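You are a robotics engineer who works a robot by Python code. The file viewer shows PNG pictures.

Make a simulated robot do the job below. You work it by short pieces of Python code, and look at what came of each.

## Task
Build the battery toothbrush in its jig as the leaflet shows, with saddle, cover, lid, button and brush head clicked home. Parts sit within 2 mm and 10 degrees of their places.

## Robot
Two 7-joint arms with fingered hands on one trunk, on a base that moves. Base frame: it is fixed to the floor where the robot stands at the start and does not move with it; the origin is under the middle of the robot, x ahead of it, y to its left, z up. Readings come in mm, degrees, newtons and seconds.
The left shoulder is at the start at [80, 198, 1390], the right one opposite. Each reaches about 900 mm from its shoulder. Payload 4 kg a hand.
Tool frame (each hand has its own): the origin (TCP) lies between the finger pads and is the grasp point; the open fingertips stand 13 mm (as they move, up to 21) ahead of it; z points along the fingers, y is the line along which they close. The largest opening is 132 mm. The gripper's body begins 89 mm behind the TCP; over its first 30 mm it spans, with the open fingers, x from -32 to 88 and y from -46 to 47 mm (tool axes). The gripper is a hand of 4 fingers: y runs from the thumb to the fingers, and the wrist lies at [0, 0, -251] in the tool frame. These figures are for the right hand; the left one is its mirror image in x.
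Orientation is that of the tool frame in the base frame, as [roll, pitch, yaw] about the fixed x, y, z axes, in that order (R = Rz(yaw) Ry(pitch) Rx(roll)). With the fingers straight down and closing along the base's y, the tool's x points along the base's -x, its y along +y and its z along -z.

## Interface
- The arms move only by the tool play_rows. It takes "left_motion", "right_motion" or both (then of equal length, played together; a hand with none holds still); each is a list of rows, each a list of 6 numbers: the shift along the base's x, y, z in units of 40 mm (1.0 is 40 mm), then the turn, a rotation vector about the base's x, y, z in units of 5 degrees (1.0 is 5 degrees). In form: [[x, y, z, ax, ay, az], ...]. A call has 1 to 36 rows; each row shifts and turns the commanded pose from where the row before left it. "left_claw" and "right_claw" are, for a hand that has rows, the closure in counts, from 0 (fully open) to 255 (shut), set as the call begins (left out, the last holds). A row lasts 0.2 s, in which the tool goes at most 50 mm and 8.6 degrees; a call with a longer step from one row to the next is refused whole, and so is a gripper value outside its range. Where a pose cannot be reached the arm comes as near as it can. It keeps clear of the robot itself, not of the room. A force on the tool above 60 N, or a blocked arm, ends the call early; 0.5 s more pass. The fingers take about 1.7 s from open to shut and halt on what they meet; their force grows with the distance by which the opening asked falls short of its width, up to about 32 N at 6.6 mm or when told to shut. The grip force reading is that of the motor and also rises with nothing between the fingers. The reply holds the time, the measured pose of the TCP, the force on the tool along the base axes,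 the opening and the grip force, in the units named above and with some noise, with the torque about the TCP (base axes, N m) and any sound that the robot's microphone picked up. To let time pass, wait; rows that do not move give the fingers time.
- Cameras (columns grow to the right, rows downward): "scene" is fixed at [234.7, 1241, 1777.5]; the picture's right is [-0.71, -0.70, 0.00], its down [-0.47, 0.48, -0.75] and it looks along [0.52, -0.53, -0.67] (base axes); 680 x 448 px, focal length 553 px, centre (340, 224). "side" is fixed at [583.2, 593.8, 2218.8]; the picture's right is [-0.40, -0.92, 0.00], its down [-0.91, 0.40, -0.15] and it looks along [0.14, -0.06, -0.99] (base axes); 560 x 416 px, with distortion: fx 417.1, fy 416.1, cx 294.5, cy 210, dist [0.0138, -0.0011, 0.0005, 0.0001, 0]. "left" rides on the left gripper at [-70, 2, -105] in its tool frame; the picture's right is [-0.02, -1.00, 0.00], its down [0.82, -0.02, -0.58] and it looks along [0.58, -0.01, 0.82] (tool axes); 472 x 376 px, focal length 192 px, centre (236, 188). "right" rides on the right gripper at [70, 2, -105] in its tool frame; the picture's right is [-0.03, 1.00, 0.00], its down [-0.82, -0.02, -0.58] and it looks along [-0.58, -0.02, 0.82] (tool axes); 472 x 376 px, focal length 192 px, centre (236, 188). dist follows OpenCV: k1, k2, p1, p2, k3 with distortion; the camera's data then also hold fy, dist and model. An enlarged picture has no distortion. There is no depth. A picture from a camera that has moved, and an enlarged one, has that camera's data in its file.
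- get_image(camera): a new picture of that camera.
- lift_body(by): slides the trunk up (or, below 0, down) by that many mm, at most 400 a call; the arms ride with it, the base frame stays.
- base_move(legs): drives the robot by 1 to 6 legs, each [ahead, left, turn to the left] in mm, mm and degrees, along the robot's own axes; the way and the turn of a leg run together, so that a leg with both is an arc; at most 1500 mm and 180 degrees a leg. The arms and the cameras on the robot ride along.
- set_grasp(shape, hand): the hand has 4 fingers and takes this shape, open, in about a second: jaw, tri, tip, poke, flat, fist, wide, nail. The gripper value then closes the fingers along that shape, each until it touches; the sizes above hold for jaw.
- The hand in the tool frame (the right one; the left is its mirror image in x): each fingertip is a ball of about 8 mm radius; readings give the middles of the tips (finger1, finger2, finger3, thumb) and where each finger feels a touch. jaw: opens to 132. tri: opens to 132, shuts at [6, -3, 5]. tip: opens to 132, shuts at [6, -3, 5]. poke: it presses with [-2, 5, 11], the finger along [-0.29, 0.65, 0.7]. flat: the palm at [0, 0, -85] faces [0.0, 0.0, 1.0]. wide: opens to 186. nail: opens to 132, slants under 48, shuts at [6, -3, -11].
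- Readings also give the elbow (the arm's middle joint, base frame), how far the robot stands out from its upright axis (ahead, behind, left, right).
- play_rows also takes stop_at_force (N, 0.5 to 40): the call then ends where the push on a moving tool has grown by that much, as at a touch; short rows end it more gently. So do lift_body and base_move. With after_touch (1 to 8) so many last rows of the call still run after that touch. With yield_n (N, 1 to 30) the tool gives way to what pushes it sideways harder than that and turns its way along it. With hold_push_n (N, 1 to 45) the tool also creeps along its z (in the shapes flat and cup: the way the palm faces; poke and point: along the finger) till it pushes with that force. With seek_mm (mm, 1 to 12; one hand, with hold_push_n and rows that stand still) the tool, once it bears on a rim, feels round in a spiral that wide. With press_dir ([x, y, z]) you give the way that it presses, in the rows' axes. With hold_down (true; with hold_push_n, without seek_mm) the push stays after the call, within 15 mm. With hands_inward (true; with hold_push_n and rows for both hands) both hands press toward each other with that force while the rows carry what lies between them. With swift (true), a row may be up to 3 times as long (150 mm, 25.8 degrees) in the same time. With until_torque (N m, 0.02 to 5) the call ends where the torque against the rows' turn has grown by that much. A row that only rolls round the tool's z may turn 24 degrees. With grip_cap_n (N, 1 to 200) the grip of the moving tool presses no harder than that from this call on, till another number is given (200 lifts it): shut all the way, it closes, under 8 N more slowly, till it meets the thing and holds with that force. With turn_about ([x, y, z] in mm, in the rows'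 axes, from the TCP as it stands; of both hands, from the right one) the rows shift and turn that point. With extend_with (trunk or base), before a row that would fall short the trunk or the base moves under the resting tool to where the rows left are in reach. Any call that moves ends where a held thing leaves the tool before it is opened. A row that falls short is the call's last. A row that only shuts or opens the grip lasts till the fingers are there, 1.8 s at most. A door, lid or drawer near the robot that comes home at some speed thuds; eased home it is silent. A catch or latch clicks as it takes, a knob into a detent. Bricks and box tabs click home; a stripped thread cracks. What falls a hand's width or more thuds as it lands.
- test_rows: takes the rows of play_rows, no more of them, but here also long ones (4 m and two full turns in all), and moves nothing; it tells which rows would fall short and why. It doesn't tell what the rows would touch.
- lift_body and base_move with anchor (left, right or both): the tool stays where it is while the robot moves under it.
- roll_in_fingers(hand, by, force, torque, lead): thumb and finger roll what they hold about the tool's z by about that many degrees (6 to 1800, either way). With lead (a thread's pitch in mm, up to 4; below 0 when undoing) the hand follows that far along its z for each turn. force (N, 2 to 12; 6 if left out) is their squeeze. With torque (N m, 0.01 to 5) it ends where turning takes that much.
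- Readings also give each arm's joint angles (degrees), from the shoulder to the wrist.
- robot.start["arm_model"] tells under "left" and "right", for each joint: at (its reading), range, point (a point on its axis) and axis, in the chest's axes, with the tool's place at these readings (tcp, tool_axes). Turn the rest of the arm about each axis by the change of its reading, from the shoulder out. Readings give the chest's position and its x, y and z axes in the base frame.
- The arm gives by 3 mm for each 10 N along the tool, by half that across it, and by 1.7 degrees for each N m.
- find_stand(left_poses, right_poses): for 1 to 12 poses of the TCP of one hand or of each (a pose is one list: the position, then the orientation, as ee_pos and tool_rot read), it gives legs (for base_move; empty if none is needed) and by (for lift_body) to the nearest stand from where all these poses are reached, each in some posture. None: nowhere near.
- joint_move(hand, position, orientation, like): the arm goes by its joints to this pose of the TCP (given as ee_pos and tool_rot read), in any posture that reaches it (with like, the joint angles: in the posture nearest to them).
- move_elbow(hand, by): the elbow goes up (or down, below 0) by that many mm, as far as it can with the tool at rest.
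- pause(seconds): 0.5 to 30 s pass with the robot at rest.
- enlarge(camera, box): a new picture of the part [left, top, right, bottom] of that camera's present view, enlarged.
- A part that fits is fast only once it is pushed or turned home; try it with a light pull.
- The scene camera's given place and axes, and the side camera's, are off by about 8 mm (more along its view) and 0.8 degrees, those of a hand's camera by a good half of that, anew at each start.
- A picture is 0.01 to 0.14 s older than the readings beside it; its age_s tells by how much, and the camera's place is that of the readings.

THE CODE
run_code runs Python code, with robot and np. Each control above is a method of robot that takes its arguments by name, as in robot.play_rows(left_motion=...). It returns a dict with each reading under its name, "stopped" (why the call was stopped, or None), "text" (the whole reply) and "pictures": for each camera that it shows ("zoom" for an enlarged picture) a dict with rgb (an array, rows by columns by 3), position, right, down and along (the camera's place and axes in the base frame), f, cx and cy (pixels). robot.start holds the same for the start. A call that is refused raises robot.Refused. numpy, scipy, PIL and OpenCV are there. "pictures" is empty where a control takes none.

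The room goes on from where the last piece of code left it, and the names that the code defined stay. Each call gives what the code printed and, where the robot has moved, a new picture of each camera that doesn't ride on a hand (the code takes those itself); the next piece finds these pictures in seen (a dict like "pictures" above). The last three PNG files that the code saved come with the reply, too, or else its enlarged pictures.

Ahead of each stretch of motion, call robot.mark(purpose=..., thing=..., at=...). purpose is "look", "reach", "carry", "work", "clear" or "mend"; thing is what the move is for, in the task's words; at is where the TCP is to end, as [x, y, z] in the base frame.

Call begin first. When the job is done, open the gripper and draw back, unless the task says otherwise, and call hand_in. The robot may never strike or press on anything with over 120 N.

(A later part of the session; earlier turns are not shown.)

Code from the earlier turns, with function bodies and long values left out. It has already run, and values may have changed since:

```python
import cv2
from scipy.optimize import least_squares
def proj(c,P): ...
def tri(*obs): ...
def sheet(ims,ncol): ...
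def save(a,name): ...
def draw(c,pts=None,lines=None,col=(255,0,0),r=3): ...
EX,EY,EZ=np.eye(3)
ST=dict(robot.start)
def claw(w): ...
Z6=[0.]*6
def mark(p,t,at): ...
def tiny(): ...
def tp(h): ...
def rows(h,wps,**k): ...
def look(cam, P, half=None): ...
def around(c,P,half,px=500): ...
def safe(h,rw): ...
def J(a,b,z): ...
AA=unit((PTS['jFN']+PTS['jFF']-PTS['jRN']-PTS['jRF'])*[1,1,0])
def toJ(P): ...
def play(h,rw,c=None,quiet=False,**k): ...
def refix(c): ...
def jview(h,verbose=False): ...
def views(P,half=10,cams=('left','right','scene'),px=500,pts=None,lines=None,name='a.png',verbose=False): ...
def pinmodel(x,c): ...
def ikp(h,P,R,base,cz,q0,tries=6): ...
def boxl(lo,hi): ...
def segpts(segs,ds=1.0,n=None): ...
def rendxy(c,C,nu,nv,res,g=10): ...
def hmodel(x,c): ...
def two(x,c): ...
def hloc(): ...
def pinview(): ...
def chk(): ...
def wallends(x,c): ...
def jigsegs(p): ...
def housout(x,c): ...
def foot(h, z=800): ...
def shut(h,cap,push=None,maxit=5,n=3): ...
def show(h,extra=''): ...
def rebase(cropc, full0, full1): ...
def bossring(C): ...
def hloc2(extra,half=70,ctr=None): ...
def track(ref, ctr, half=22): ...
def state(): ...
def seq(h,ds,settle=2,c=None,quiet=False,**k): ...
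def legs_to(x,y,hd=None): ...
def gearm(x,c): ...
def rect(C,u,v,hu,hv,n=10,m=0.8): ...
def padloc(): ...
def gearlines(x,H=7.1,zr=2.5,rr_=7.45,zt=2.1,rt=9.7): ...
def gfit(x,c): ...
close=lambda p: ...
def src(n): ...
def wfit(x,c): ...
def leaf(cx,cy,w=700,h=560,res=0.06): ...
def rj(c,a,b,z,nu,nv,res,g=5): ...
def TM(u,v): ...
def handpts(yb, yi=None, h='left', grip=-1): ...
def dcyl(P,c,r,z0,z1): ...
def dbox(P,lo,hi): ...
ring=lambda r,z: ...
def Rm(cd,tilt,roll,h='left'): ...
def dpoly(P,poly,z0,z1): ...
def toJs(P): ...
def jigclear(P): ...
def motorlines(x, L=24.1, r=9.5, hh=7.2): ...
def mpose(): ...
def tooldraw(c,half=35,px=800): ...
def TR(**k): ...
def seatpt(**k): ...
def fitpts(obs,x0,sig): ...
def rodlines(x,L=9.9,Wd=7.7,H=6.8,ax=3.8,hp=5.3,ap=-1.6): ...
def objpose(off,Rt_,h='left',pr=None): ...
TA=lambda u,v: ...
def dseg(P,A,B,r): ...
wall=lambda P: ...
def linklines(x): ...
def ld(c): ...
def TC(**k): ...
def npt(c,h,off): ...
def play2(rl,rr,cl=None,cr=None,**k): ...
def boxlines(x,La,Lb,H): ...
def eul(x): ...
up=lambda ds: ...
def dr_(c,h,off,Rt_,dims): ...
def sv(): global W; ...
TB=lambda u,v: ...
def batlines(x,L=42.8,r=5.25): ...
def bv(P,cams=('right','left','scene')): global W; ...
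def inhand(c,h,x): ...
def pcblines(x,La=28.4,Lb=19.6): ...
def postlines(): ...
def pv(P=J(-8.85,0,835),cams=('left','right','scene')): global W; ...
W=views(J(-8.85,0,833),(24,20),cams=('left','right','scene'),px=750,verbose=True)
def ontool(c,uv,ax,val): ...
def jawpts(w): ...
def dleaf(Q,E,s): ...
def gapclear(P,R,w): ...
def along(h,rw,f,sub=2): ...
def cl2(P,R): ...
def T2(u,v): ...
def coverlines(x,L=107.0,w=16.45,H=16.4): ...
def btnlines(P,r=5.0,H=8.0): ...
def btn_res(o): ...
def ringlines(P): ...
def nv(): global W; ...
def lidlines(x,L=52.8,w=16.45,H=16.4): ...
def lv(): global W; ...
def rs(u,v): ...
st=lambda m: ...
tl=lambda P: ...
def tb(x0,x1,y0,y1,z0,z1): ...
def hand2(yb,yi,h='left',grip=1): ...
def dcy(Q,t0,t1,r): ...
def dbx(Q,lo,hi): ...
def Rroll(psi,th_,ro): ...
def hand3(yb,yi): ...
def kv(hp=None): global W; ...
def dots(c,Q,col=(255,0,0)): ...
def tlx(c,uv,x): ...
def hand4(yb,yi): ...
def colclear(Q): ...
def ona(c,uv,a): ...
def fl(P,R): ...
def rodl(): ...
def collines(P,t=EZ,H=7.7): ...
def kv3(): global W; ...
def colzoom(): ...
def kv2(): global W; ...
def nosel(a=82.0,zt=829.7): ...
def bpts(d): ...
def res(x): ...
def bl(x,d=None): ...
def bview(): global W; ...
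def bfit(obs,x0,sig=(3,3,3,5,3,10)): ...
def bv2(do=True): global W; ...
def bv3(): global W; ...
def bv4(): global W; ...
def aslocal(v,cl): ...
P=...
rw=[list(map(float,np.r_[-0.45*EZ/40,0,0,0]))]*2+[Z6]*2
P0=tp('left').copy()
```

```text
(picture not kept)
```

```python
P0=tp('left').copy()
r=seq('left',[1.5*AA,1.5*AA,1.0*AA,0.7*AA,0.6*AA],settle=3)
print(toJ(tp('left'))-toJ(P0),ST.get('heard'))
bv4()
```

```text
l t 488.6 P [784.15  43.3  806.36] rpy [179.79   2.68  85.63] F [-0.7, 1.5, 0.0] T [-0.06, 0.01, 0.02] w 6.4 g 20.1 stop: None 
   > left_mean force: [-0.15, 0.89, -0.22]
   > left_touch: [[-17.0, 6.0, -13.5], [19.4, 3.8, -14.8], [19.6, -3.1, -13.8], [-17.4, -7.6, -12.9]]
[ 0.96 -1.53 -0.08] None
loc left [-0.44  1.4   0.71 -0.13 -0.07  0.  ] (178, 1.0, 0.17)
at 489 s; hardest press of base, trunk or arm so far: 42 N; pictures: scene, side, a.png
```

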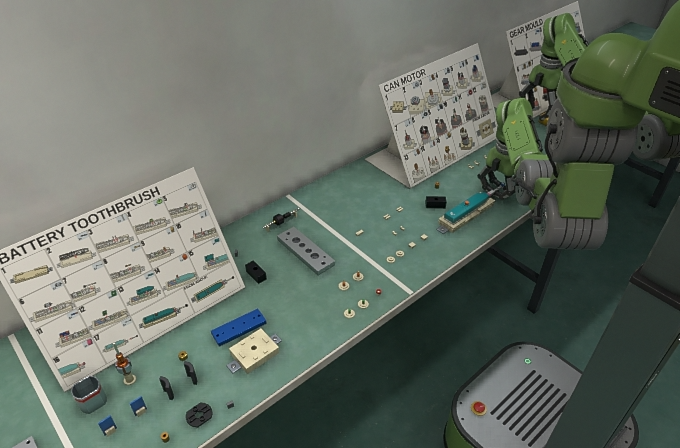

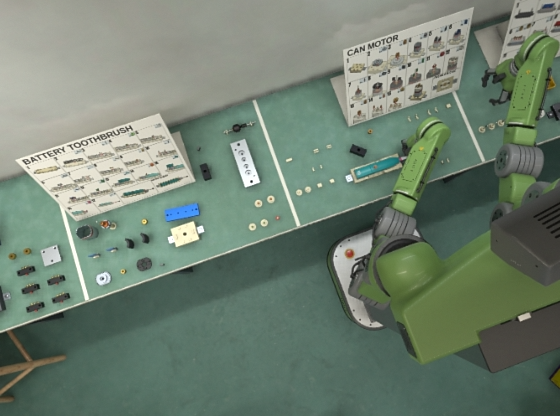

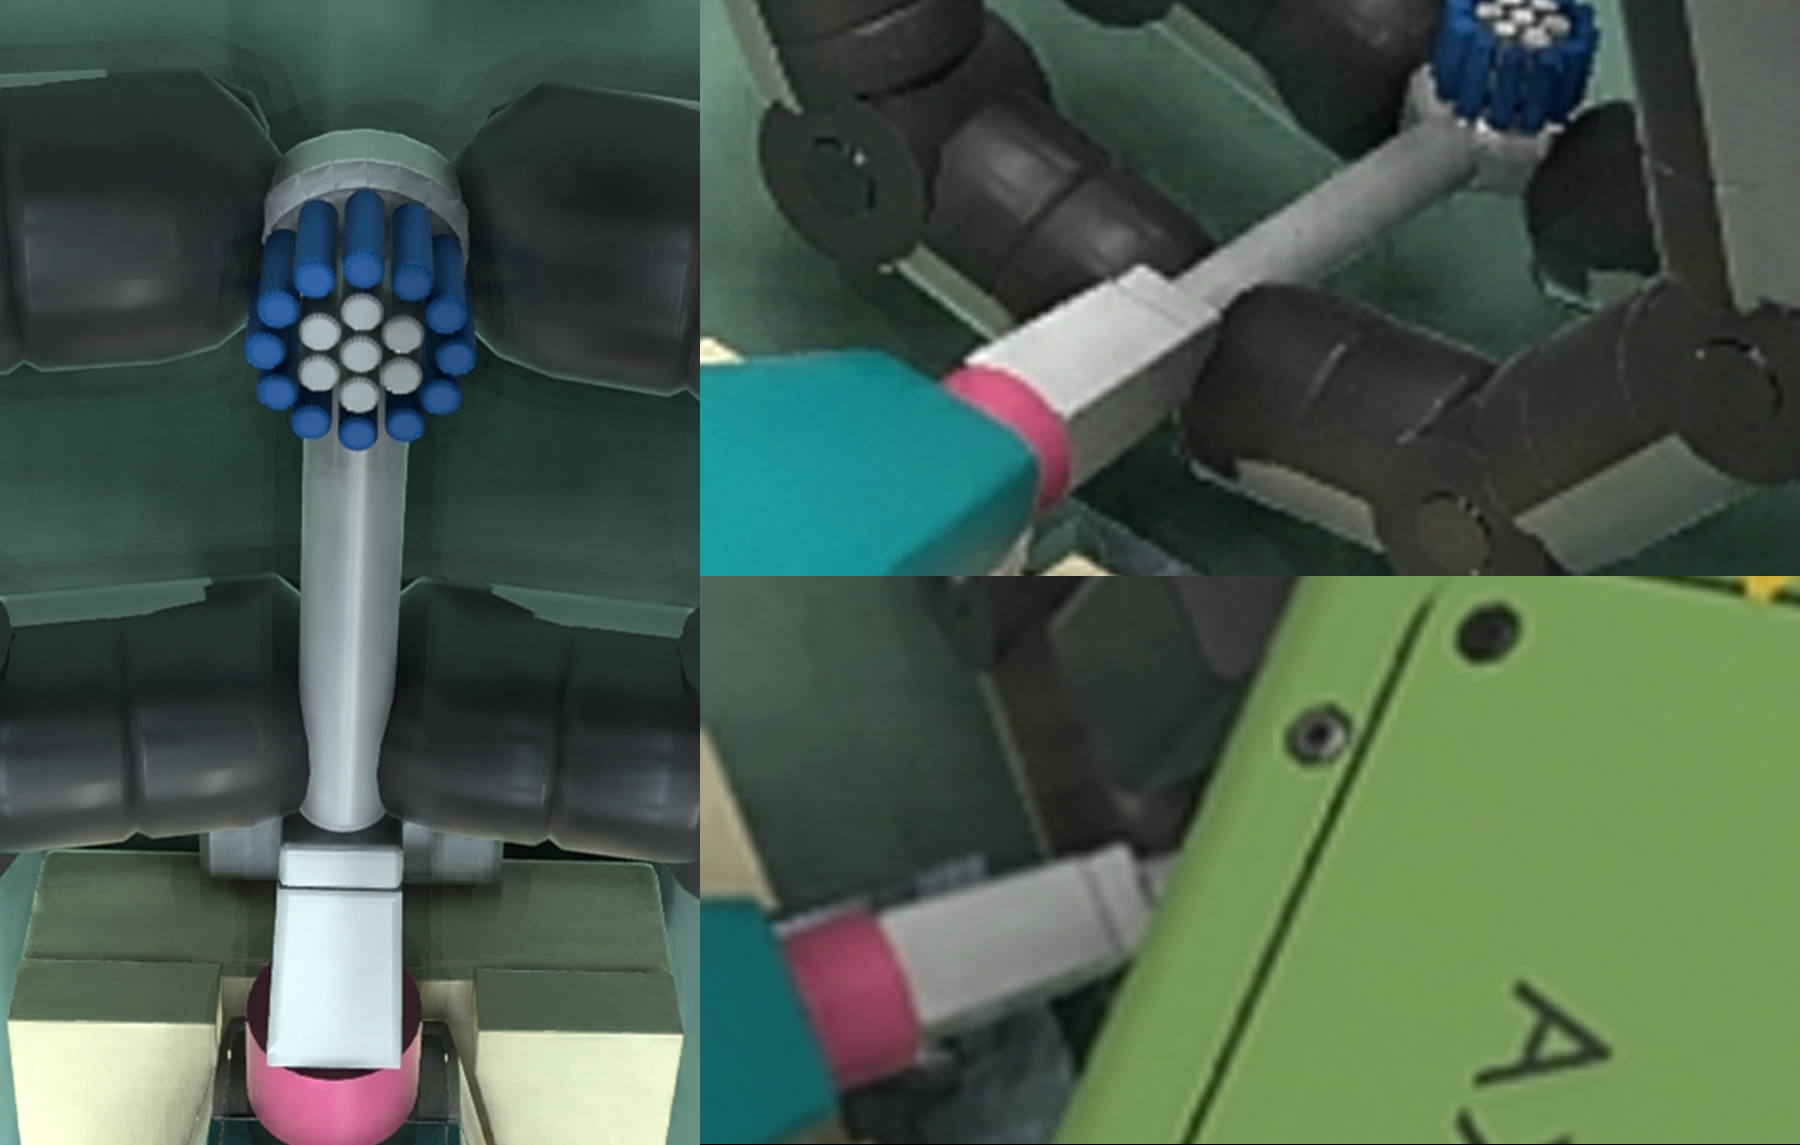

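```python
r=seq('left',[-0.9*AA,-0.8*AA],settle=1)
mark('clear','brush head',np.array([770,20,960.]))
r=seq('left',[0.5*EZ,0*EZ],settle=1,c=claw(34))
print(ST.get('heard'),ST['left_fingertips'])
bv4()
```

```text
l t 489.3 P [785.03  44.56 806.51] rpy [179.79   2.74  85.65] F [-0.4, -0.5, 0.4] T [-0.03, -0.03, 0.02] w 6.4 g 20.0 stop: None 
   > left_touch: [[-16.7, 5.3, -12.7], [20.4, 3.3, -14.0], [19.1, -2.5, -13.4], [-17.1, -7.4, -12.8]]
l t 491.3 P [785.31  44.48 806.91] rpy [179.8    2.66  85.59] F [-0.9, -0.6, -0.6] T [-0.01, 0.01, 0.03] w 35.0 g 0.1 stop: None 
   > left_mean force: [-0.17, 0.19, -0.31]
None [[-17.5, 23.8, -11.3], [18.2, 24.8, -11.1], [17.9, -25.0, -11.2], [-18.4, -24.6, -11.6]]
loc left [ 0.58  1.67  0.86 -0.13 -0.11  0.03] (180, 0.97, 0.19)
at 491 s; hardest press of base, trunk or arm so far: 42 N; pictures: scene, side, a.png
```

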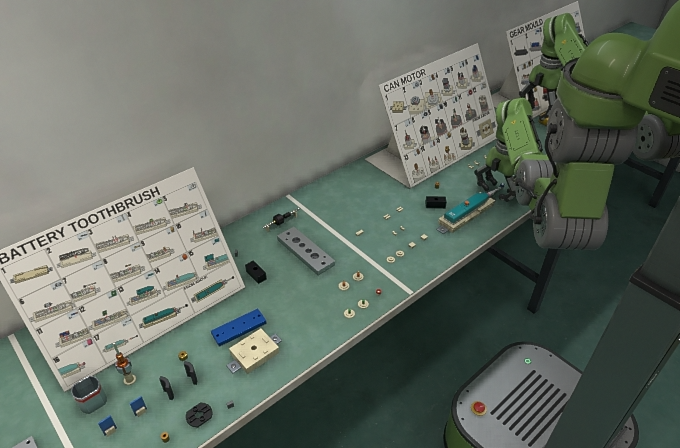

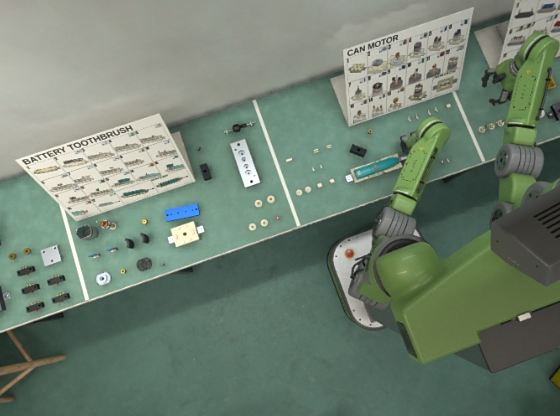

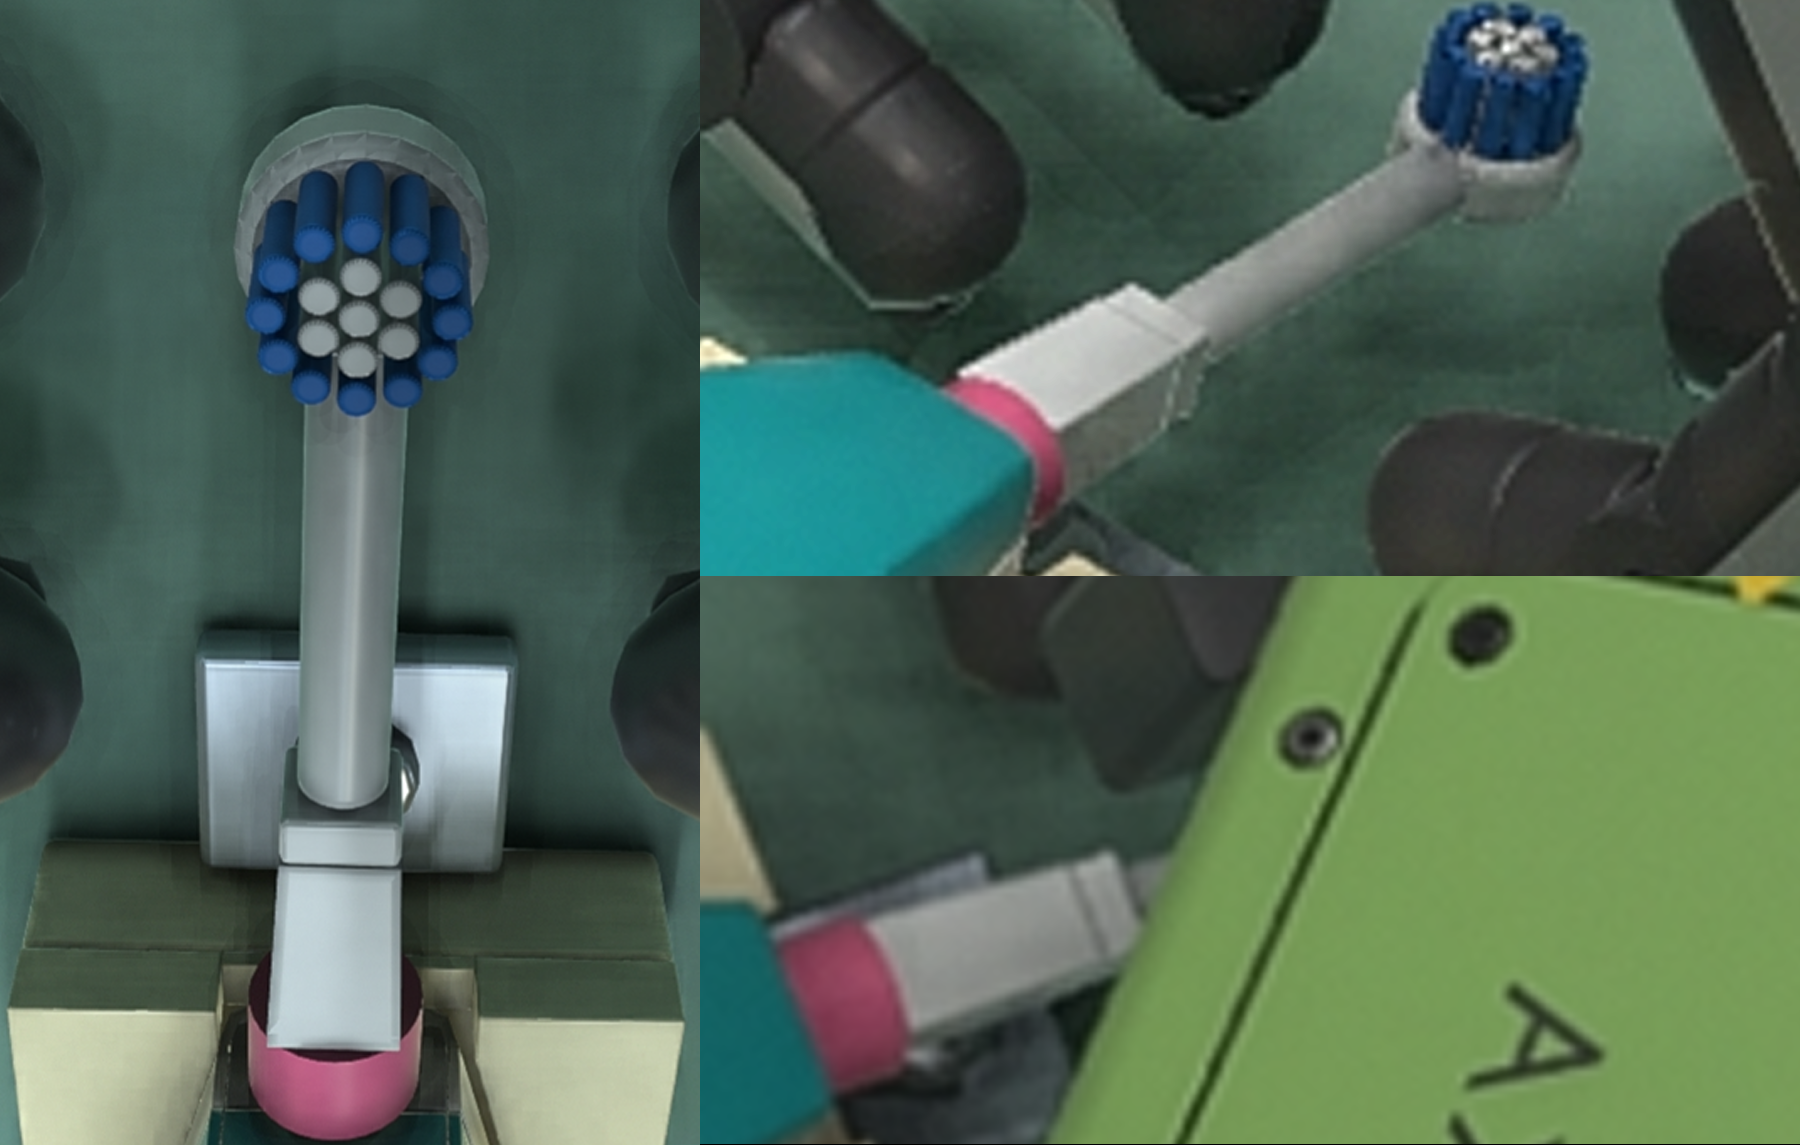

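```python
vl=aslocal(W['v'],W['lf'])
obs=[(vl,{'mtf':(268,1047),'mtn':(400,1051),'ttf':(279,863),'ttn':(400,867),'btf':(280,824),'btn':(401,827),'c':(358,319),'bF':(361,235),'bB':(355,399),'bL':(264,316),'bR':(453,322)}),
(W['s'],{'mtf':(259,374),'mtn':(357,432),'btf':(432,282),'btn':(510,336),'c':(812,45)}),
(W['d'],{'btf':(412,272)})]
xe3,e=bfit(obs,np.r_[J(90.5,0.8,819.5),265,0,0],(3,3,3,5,5,10)); print(toJ(xe3[:3]),xe3[3:]); print(e.T)
print('head',toJ(xe3[:3]+eul(xe3)@np.array([59.6,0,0])))
```

```text
[ 91.02   0.98 819.57] [264.85  -2.79   0.73]
[[ 0.05 -0.16 -0.01 -0.07 -0.04  0.01 -0.   -0.02  0.02  0.06 -0.13  0.31  0.11 -0.16  0.28 -0.25  0.09]
 [-0.08 -0.25  0.04 -0.09 -0.23 -0.28  0.22  0.17  0.27  0.24  0.19 -0.33 -0.34  0.16 -0.15  0.52  0.08]]
head [150.54   0.65 816.66]
at 491 s; hardest press of base, trunk or arm so far: 42 N; pictures: none, as the robot has not moved
```

```python
p0=tp('left'); tgt=np.array([775,25,960.])
mark('clear','brush head',tgt)
rw=rows('left',[(p0+[0,0,50],None),(tgt,None)],step=30,blend=25)
if safe('left',rw): play('left',rw+[Z6],c=0)
M=J(35,0,822)
s=around(look('scene',M,140),M,(125,85),1800); save(s['rgb'],'a.png')
d=around(look('side',M,150),M,(145,80),1800); save(d['rgb'],'b.png')
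l=look('left',M,150); print(l['rgb'].shape); save(around(l,J(60,0,822),(60,110),700)['rgb'],'c.png')
```

```text
l t 493.2 P [774.18  25.27 959.79] rpy [179.78   2.76  85.61] F [0.6, -0.4, 0.0] T [0.03, 0.01, 0.01] w 131.9 g 0.1 stop: None 
(1132, 1132, 3)
at 493 s; hardest press of base, trunk or arm so far: 42 N; pictures: scene, side, a.png, b.png, c.png
```

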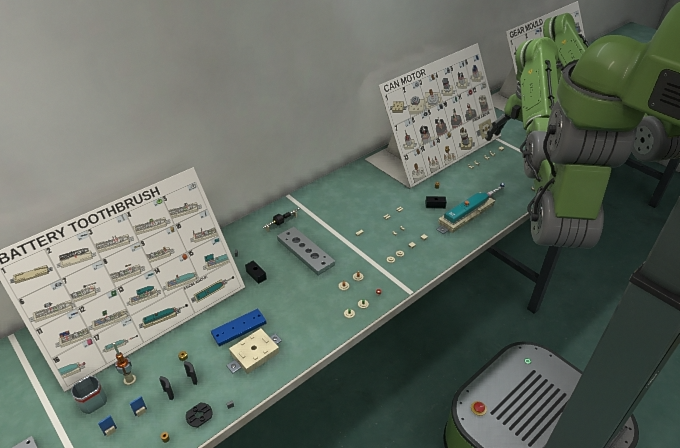

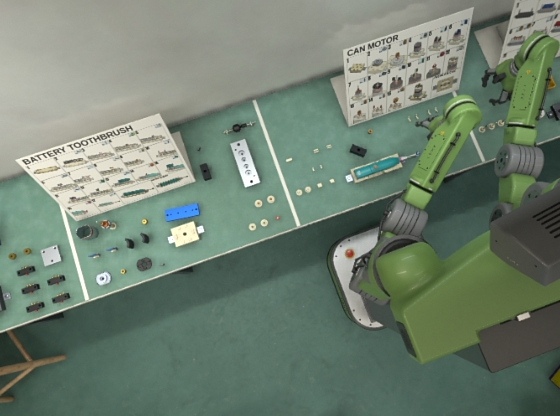

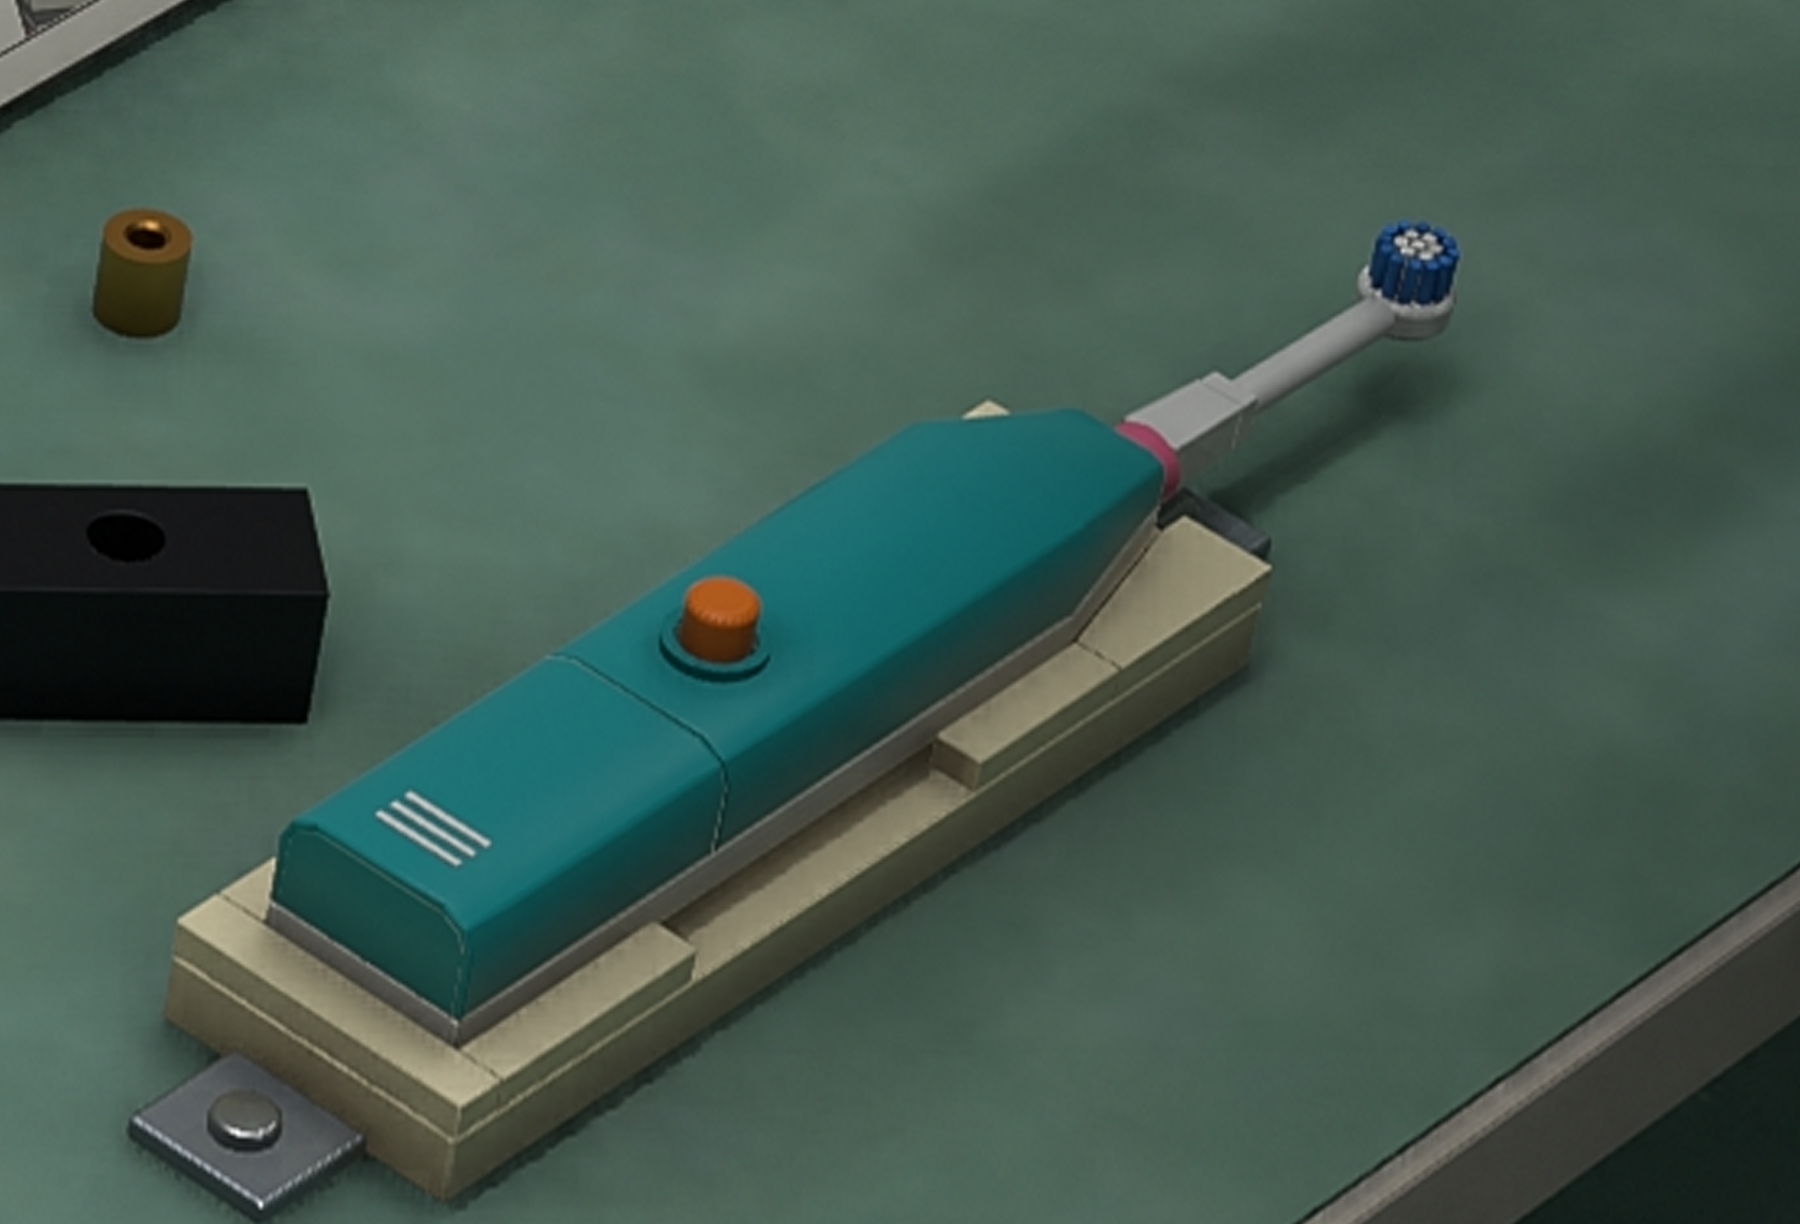

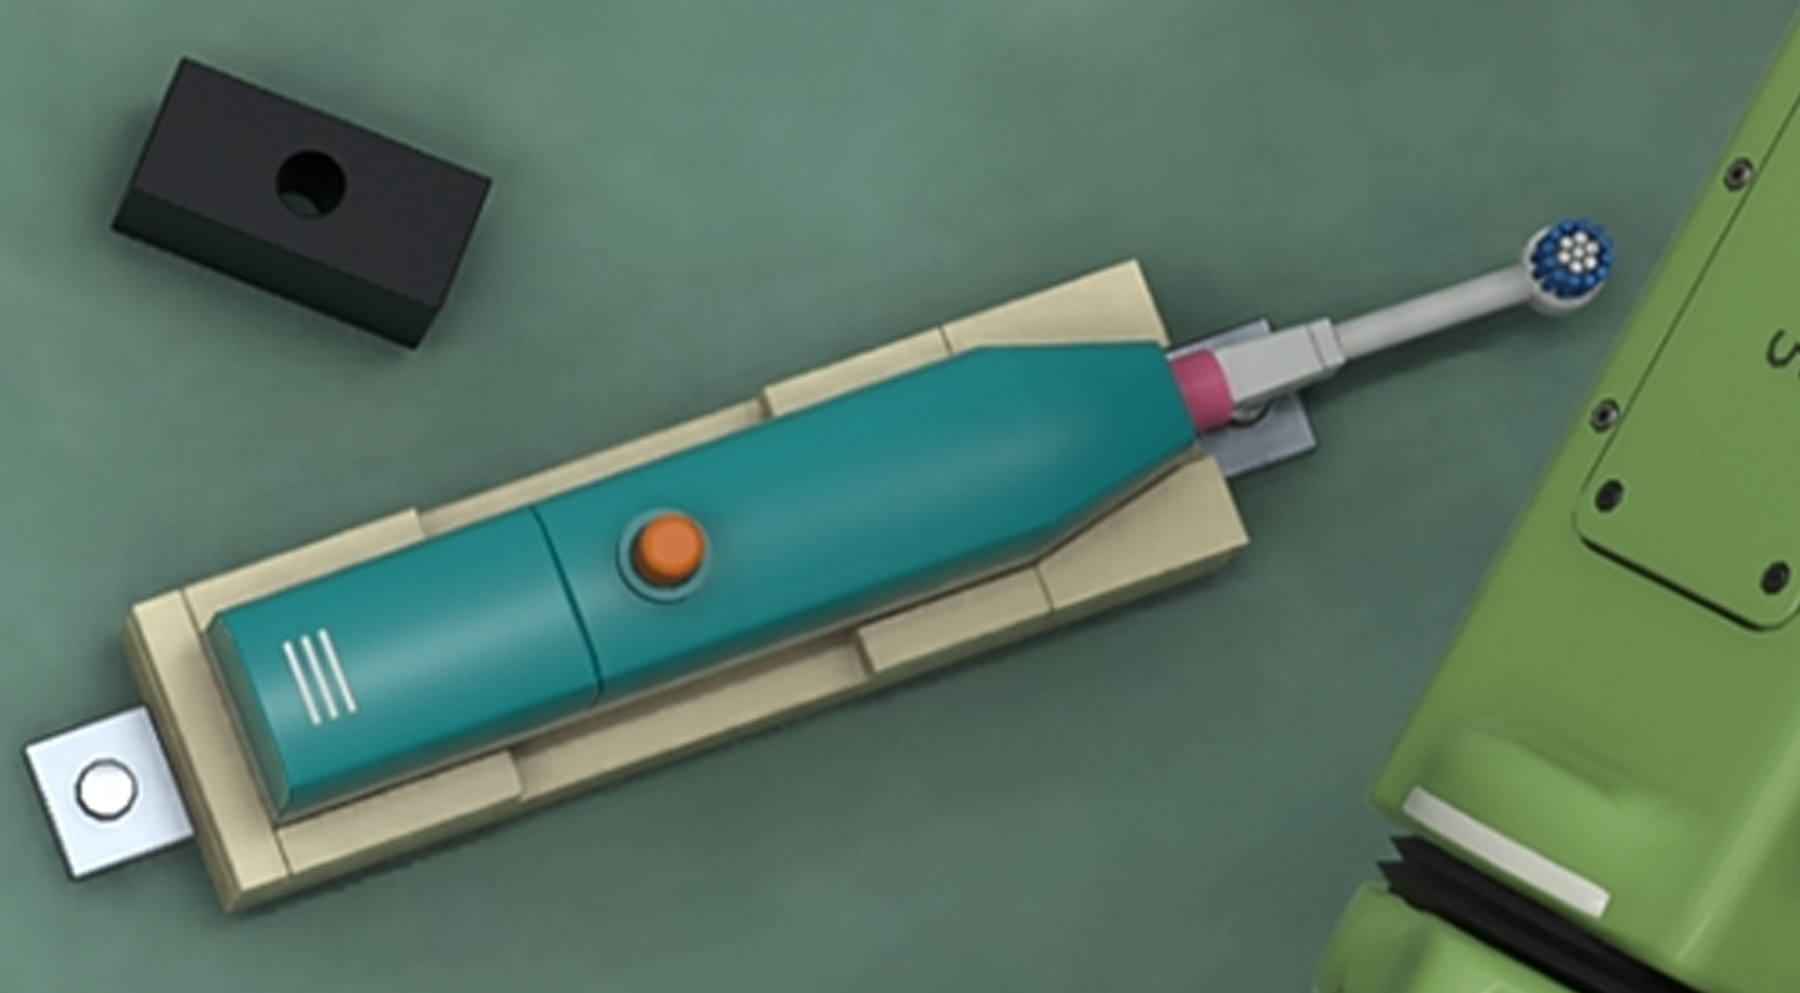

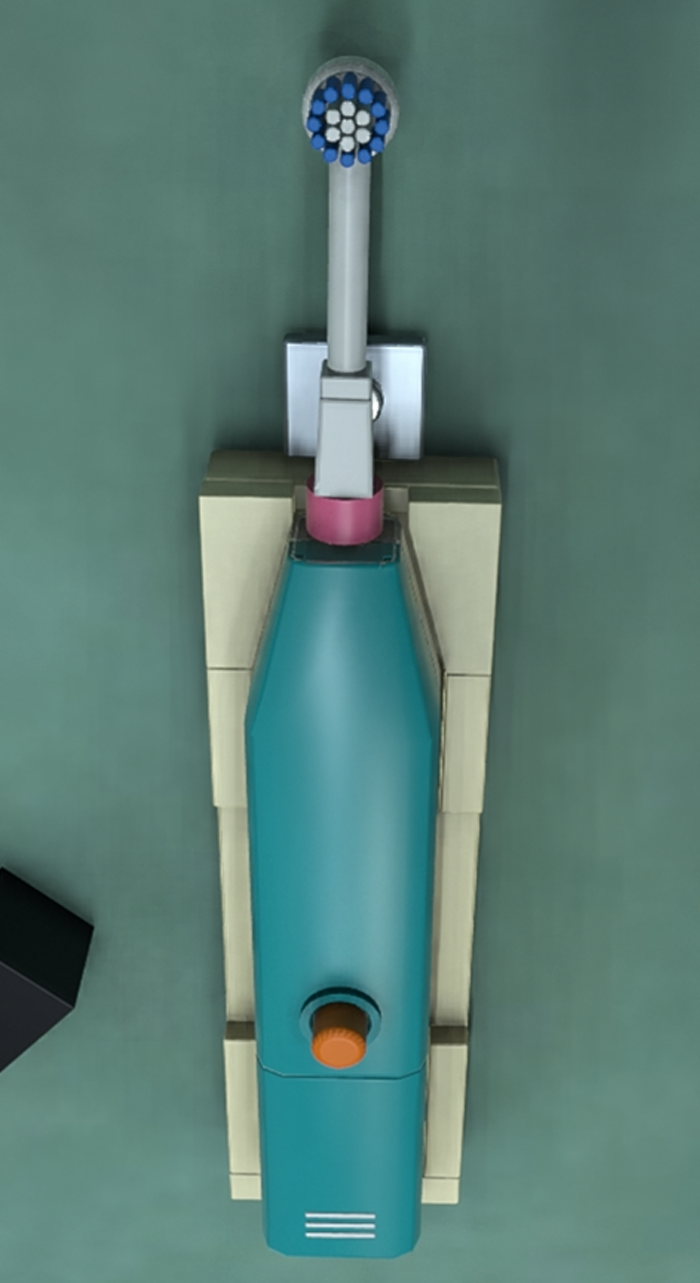

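```python
M=J(122,0.8,820)
FS=around(look('scene',M,45),M,(40,28),1500); FD=around(look('side',M,45),M,(45,24),1500)
ax=[[J(80,0.8,819.6),J(160,0.8,819.6)]]
save(np.vstack([draw(FS,None,ax)['rgb'],draw(FD,None,ax)['rgb']]),'a.png')
def neck(c,As):
    out=[]
    g=cv2.GaussianBlur(c['rgb'].astype(np.float32),(0,0),2); sat=g[...,1]/(g[...,0]+1)
    for a in As:
        P=J(a,0.8,819); u=proj(c,P); t=proj(c,P+AA)-u; t/=np.linalg.norm(t); n=np.array([-t[1],t[0]]); k=c['f']/np.linalg.norm(P-c['position'])
        s=np.linspace(-6,6,241)*k
        pr=np.mean([cv2.remap(sat,(u[0]+j*t[0]+s*n[0]).astype(np.float32)[None],(u[1]+j*t[1]+s*n[1]).astype(np.float32)[None],1)[0] for j in np.linspace(-1.5,1.5,7)*k],0)
        th=(np.median(pr[100:140])+min(np.median(pr[:20]),np.median(pr[-20:])))/2; ii=np.where(pr<th)[0]
        out.append((u+n*(s[ii[0]]+s[ii[-1]])/2,(s[ii[-1]]-s[ii[0]])/k,n))
    return out
As=[118,124,130,136,140]
for a,p1,p2 in zip(As,neck(FS,As),neck(FD,As)):
    f=least_squares(lambda x:[(proj(FS,J(a,*x))-p1[0])@p1[2],(proj(FD,J(a,*x))-p2[0])@p2[2]],[0.8,819]); print(a,f.x,round(p1[1],2),round(p2[1],2))
P,e=tri((s,(1418,245)),(d,(1578,252))); print('bristle top',toJ(P),e)
save(np.vstack([leaf(950,1000,1800,700,0.06),leaf(1420,1000,1800,600,0.06)]),'b.png')
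```

```text
Traceback (most recent call last):
  File "code337", line 4, in <module>
    save(np.vstack([draw(FS,None,ax)['rgb'],draw(FD,None,ax)['rgb']]),'a.png')
         ~~~~~~~~~^^^^^^^^^^^^^^^^^^^^^^^^^^^^^^^^^^^^^^^^^^^^^^^^^^^
ValueError: all the input array dimensions except for the concatenation axis must match exactly, but along dimension 1, the array at index 0 has size 1499 and the array at index 1 has size 1500
at 493 s; hardest press of base, trunk or arm so far: 42 N; pictures: 6364_zoom.png, 6366_zoom.png
```

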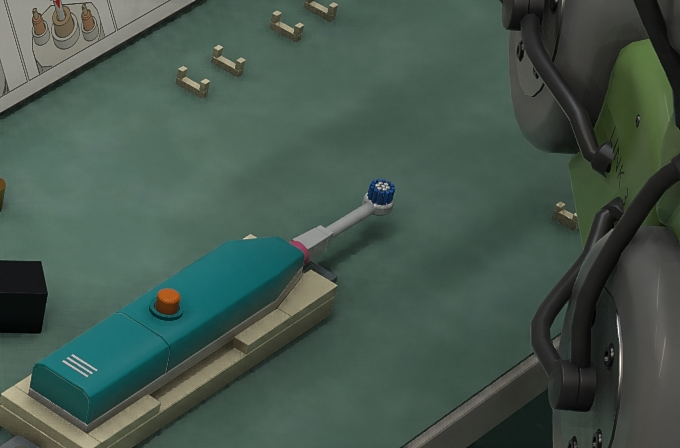

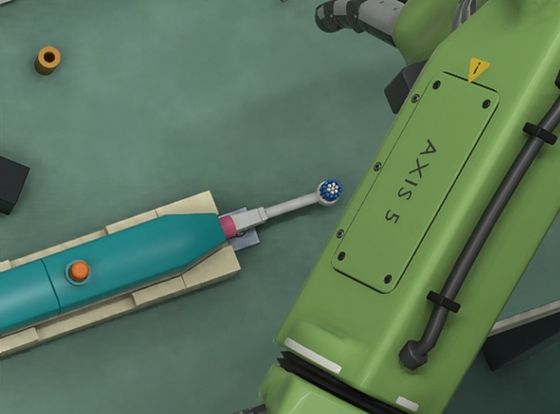

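```python
save(sheet([draw(FS,None,ax),draw(FD,None,ax)],1)[:1850],'a.png')
def neck(c,As):
    out=[]
    g=cv2.GaussianBlur(c['rgb'].astype(np.float32),(0,0),2); sat=(g[...,1]-g[...,0]).astype(np.float32)
    for a in As:
        P=J(a,0.8,818.5); u=proj(c,P); t=proj(c,P+AA)-u; t/=np.linalg.norm(t); n=np.array([-t[1],t[0]]); k=c['f']/np.linalg.norm(P-c['position'])
        s_=np.linspace(-6,6,241)*k
        pr=np.mean([cv2.remap(sat,(u[0]+j*t[0]+s_*n[0]).astype(np.float32)[None],(u[1]+j*t[1]+s_*n[1]).astype(np.float32)[None],1)[0] for j in np.linspace(-1.5,1.5,7)*k],0)
        m=np.median(pr[100:140]); l_=(m+np.median(pr[:30]))/2; r_=(m+np.median(pr[-30:]))/2
        i0=np.where(pr[:120]>l_)[0][-1]; i1=120+np.where(pr[120:]>r_)[0][0]
        out.append((u+n*(s_[i0]+s_[i1])/2,(s_[i1]-s_[i0])/k,n))
    return out
As=[118,124,130,136,140]
for a,p1,p2 in zip(As,neck(FS,As),neck(FD,As)):
    f=least_squares(lambda x:[(proj(FS,J(a,*x))-p1[0])@p1[2],(proj(FD,J(a,*x))-p2[0])@p2[2]],[0.8,819]); print(a,f.x,round(p1[1],2),round(p2[1],2))
P,e=tri((s,(1418,245)),(d,(1578,252))); print('bristle top',toJ(P),e)
save(sheet([leaf(950,1000,1800,700,0.06),leaf(1420,1000,1800,700,0.06)],1),'b.png')
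```

```text
118 [  0.74 819.1 ] 6.2 6.5
124 [  0.54 819.27] 6.15 6.25
130 [  0.58 818.91] 6.2 6.5
136 [  0.39 819.02] 6.2 6.55
140 [  0.44 818.79] 6.3 6.65
bristle top [151.48   0.6  827.67] [0.02, 0.02]
at 493 s; hardest press of base, trunk or arm so far: 42 N; pictures: a.png, b.png
```

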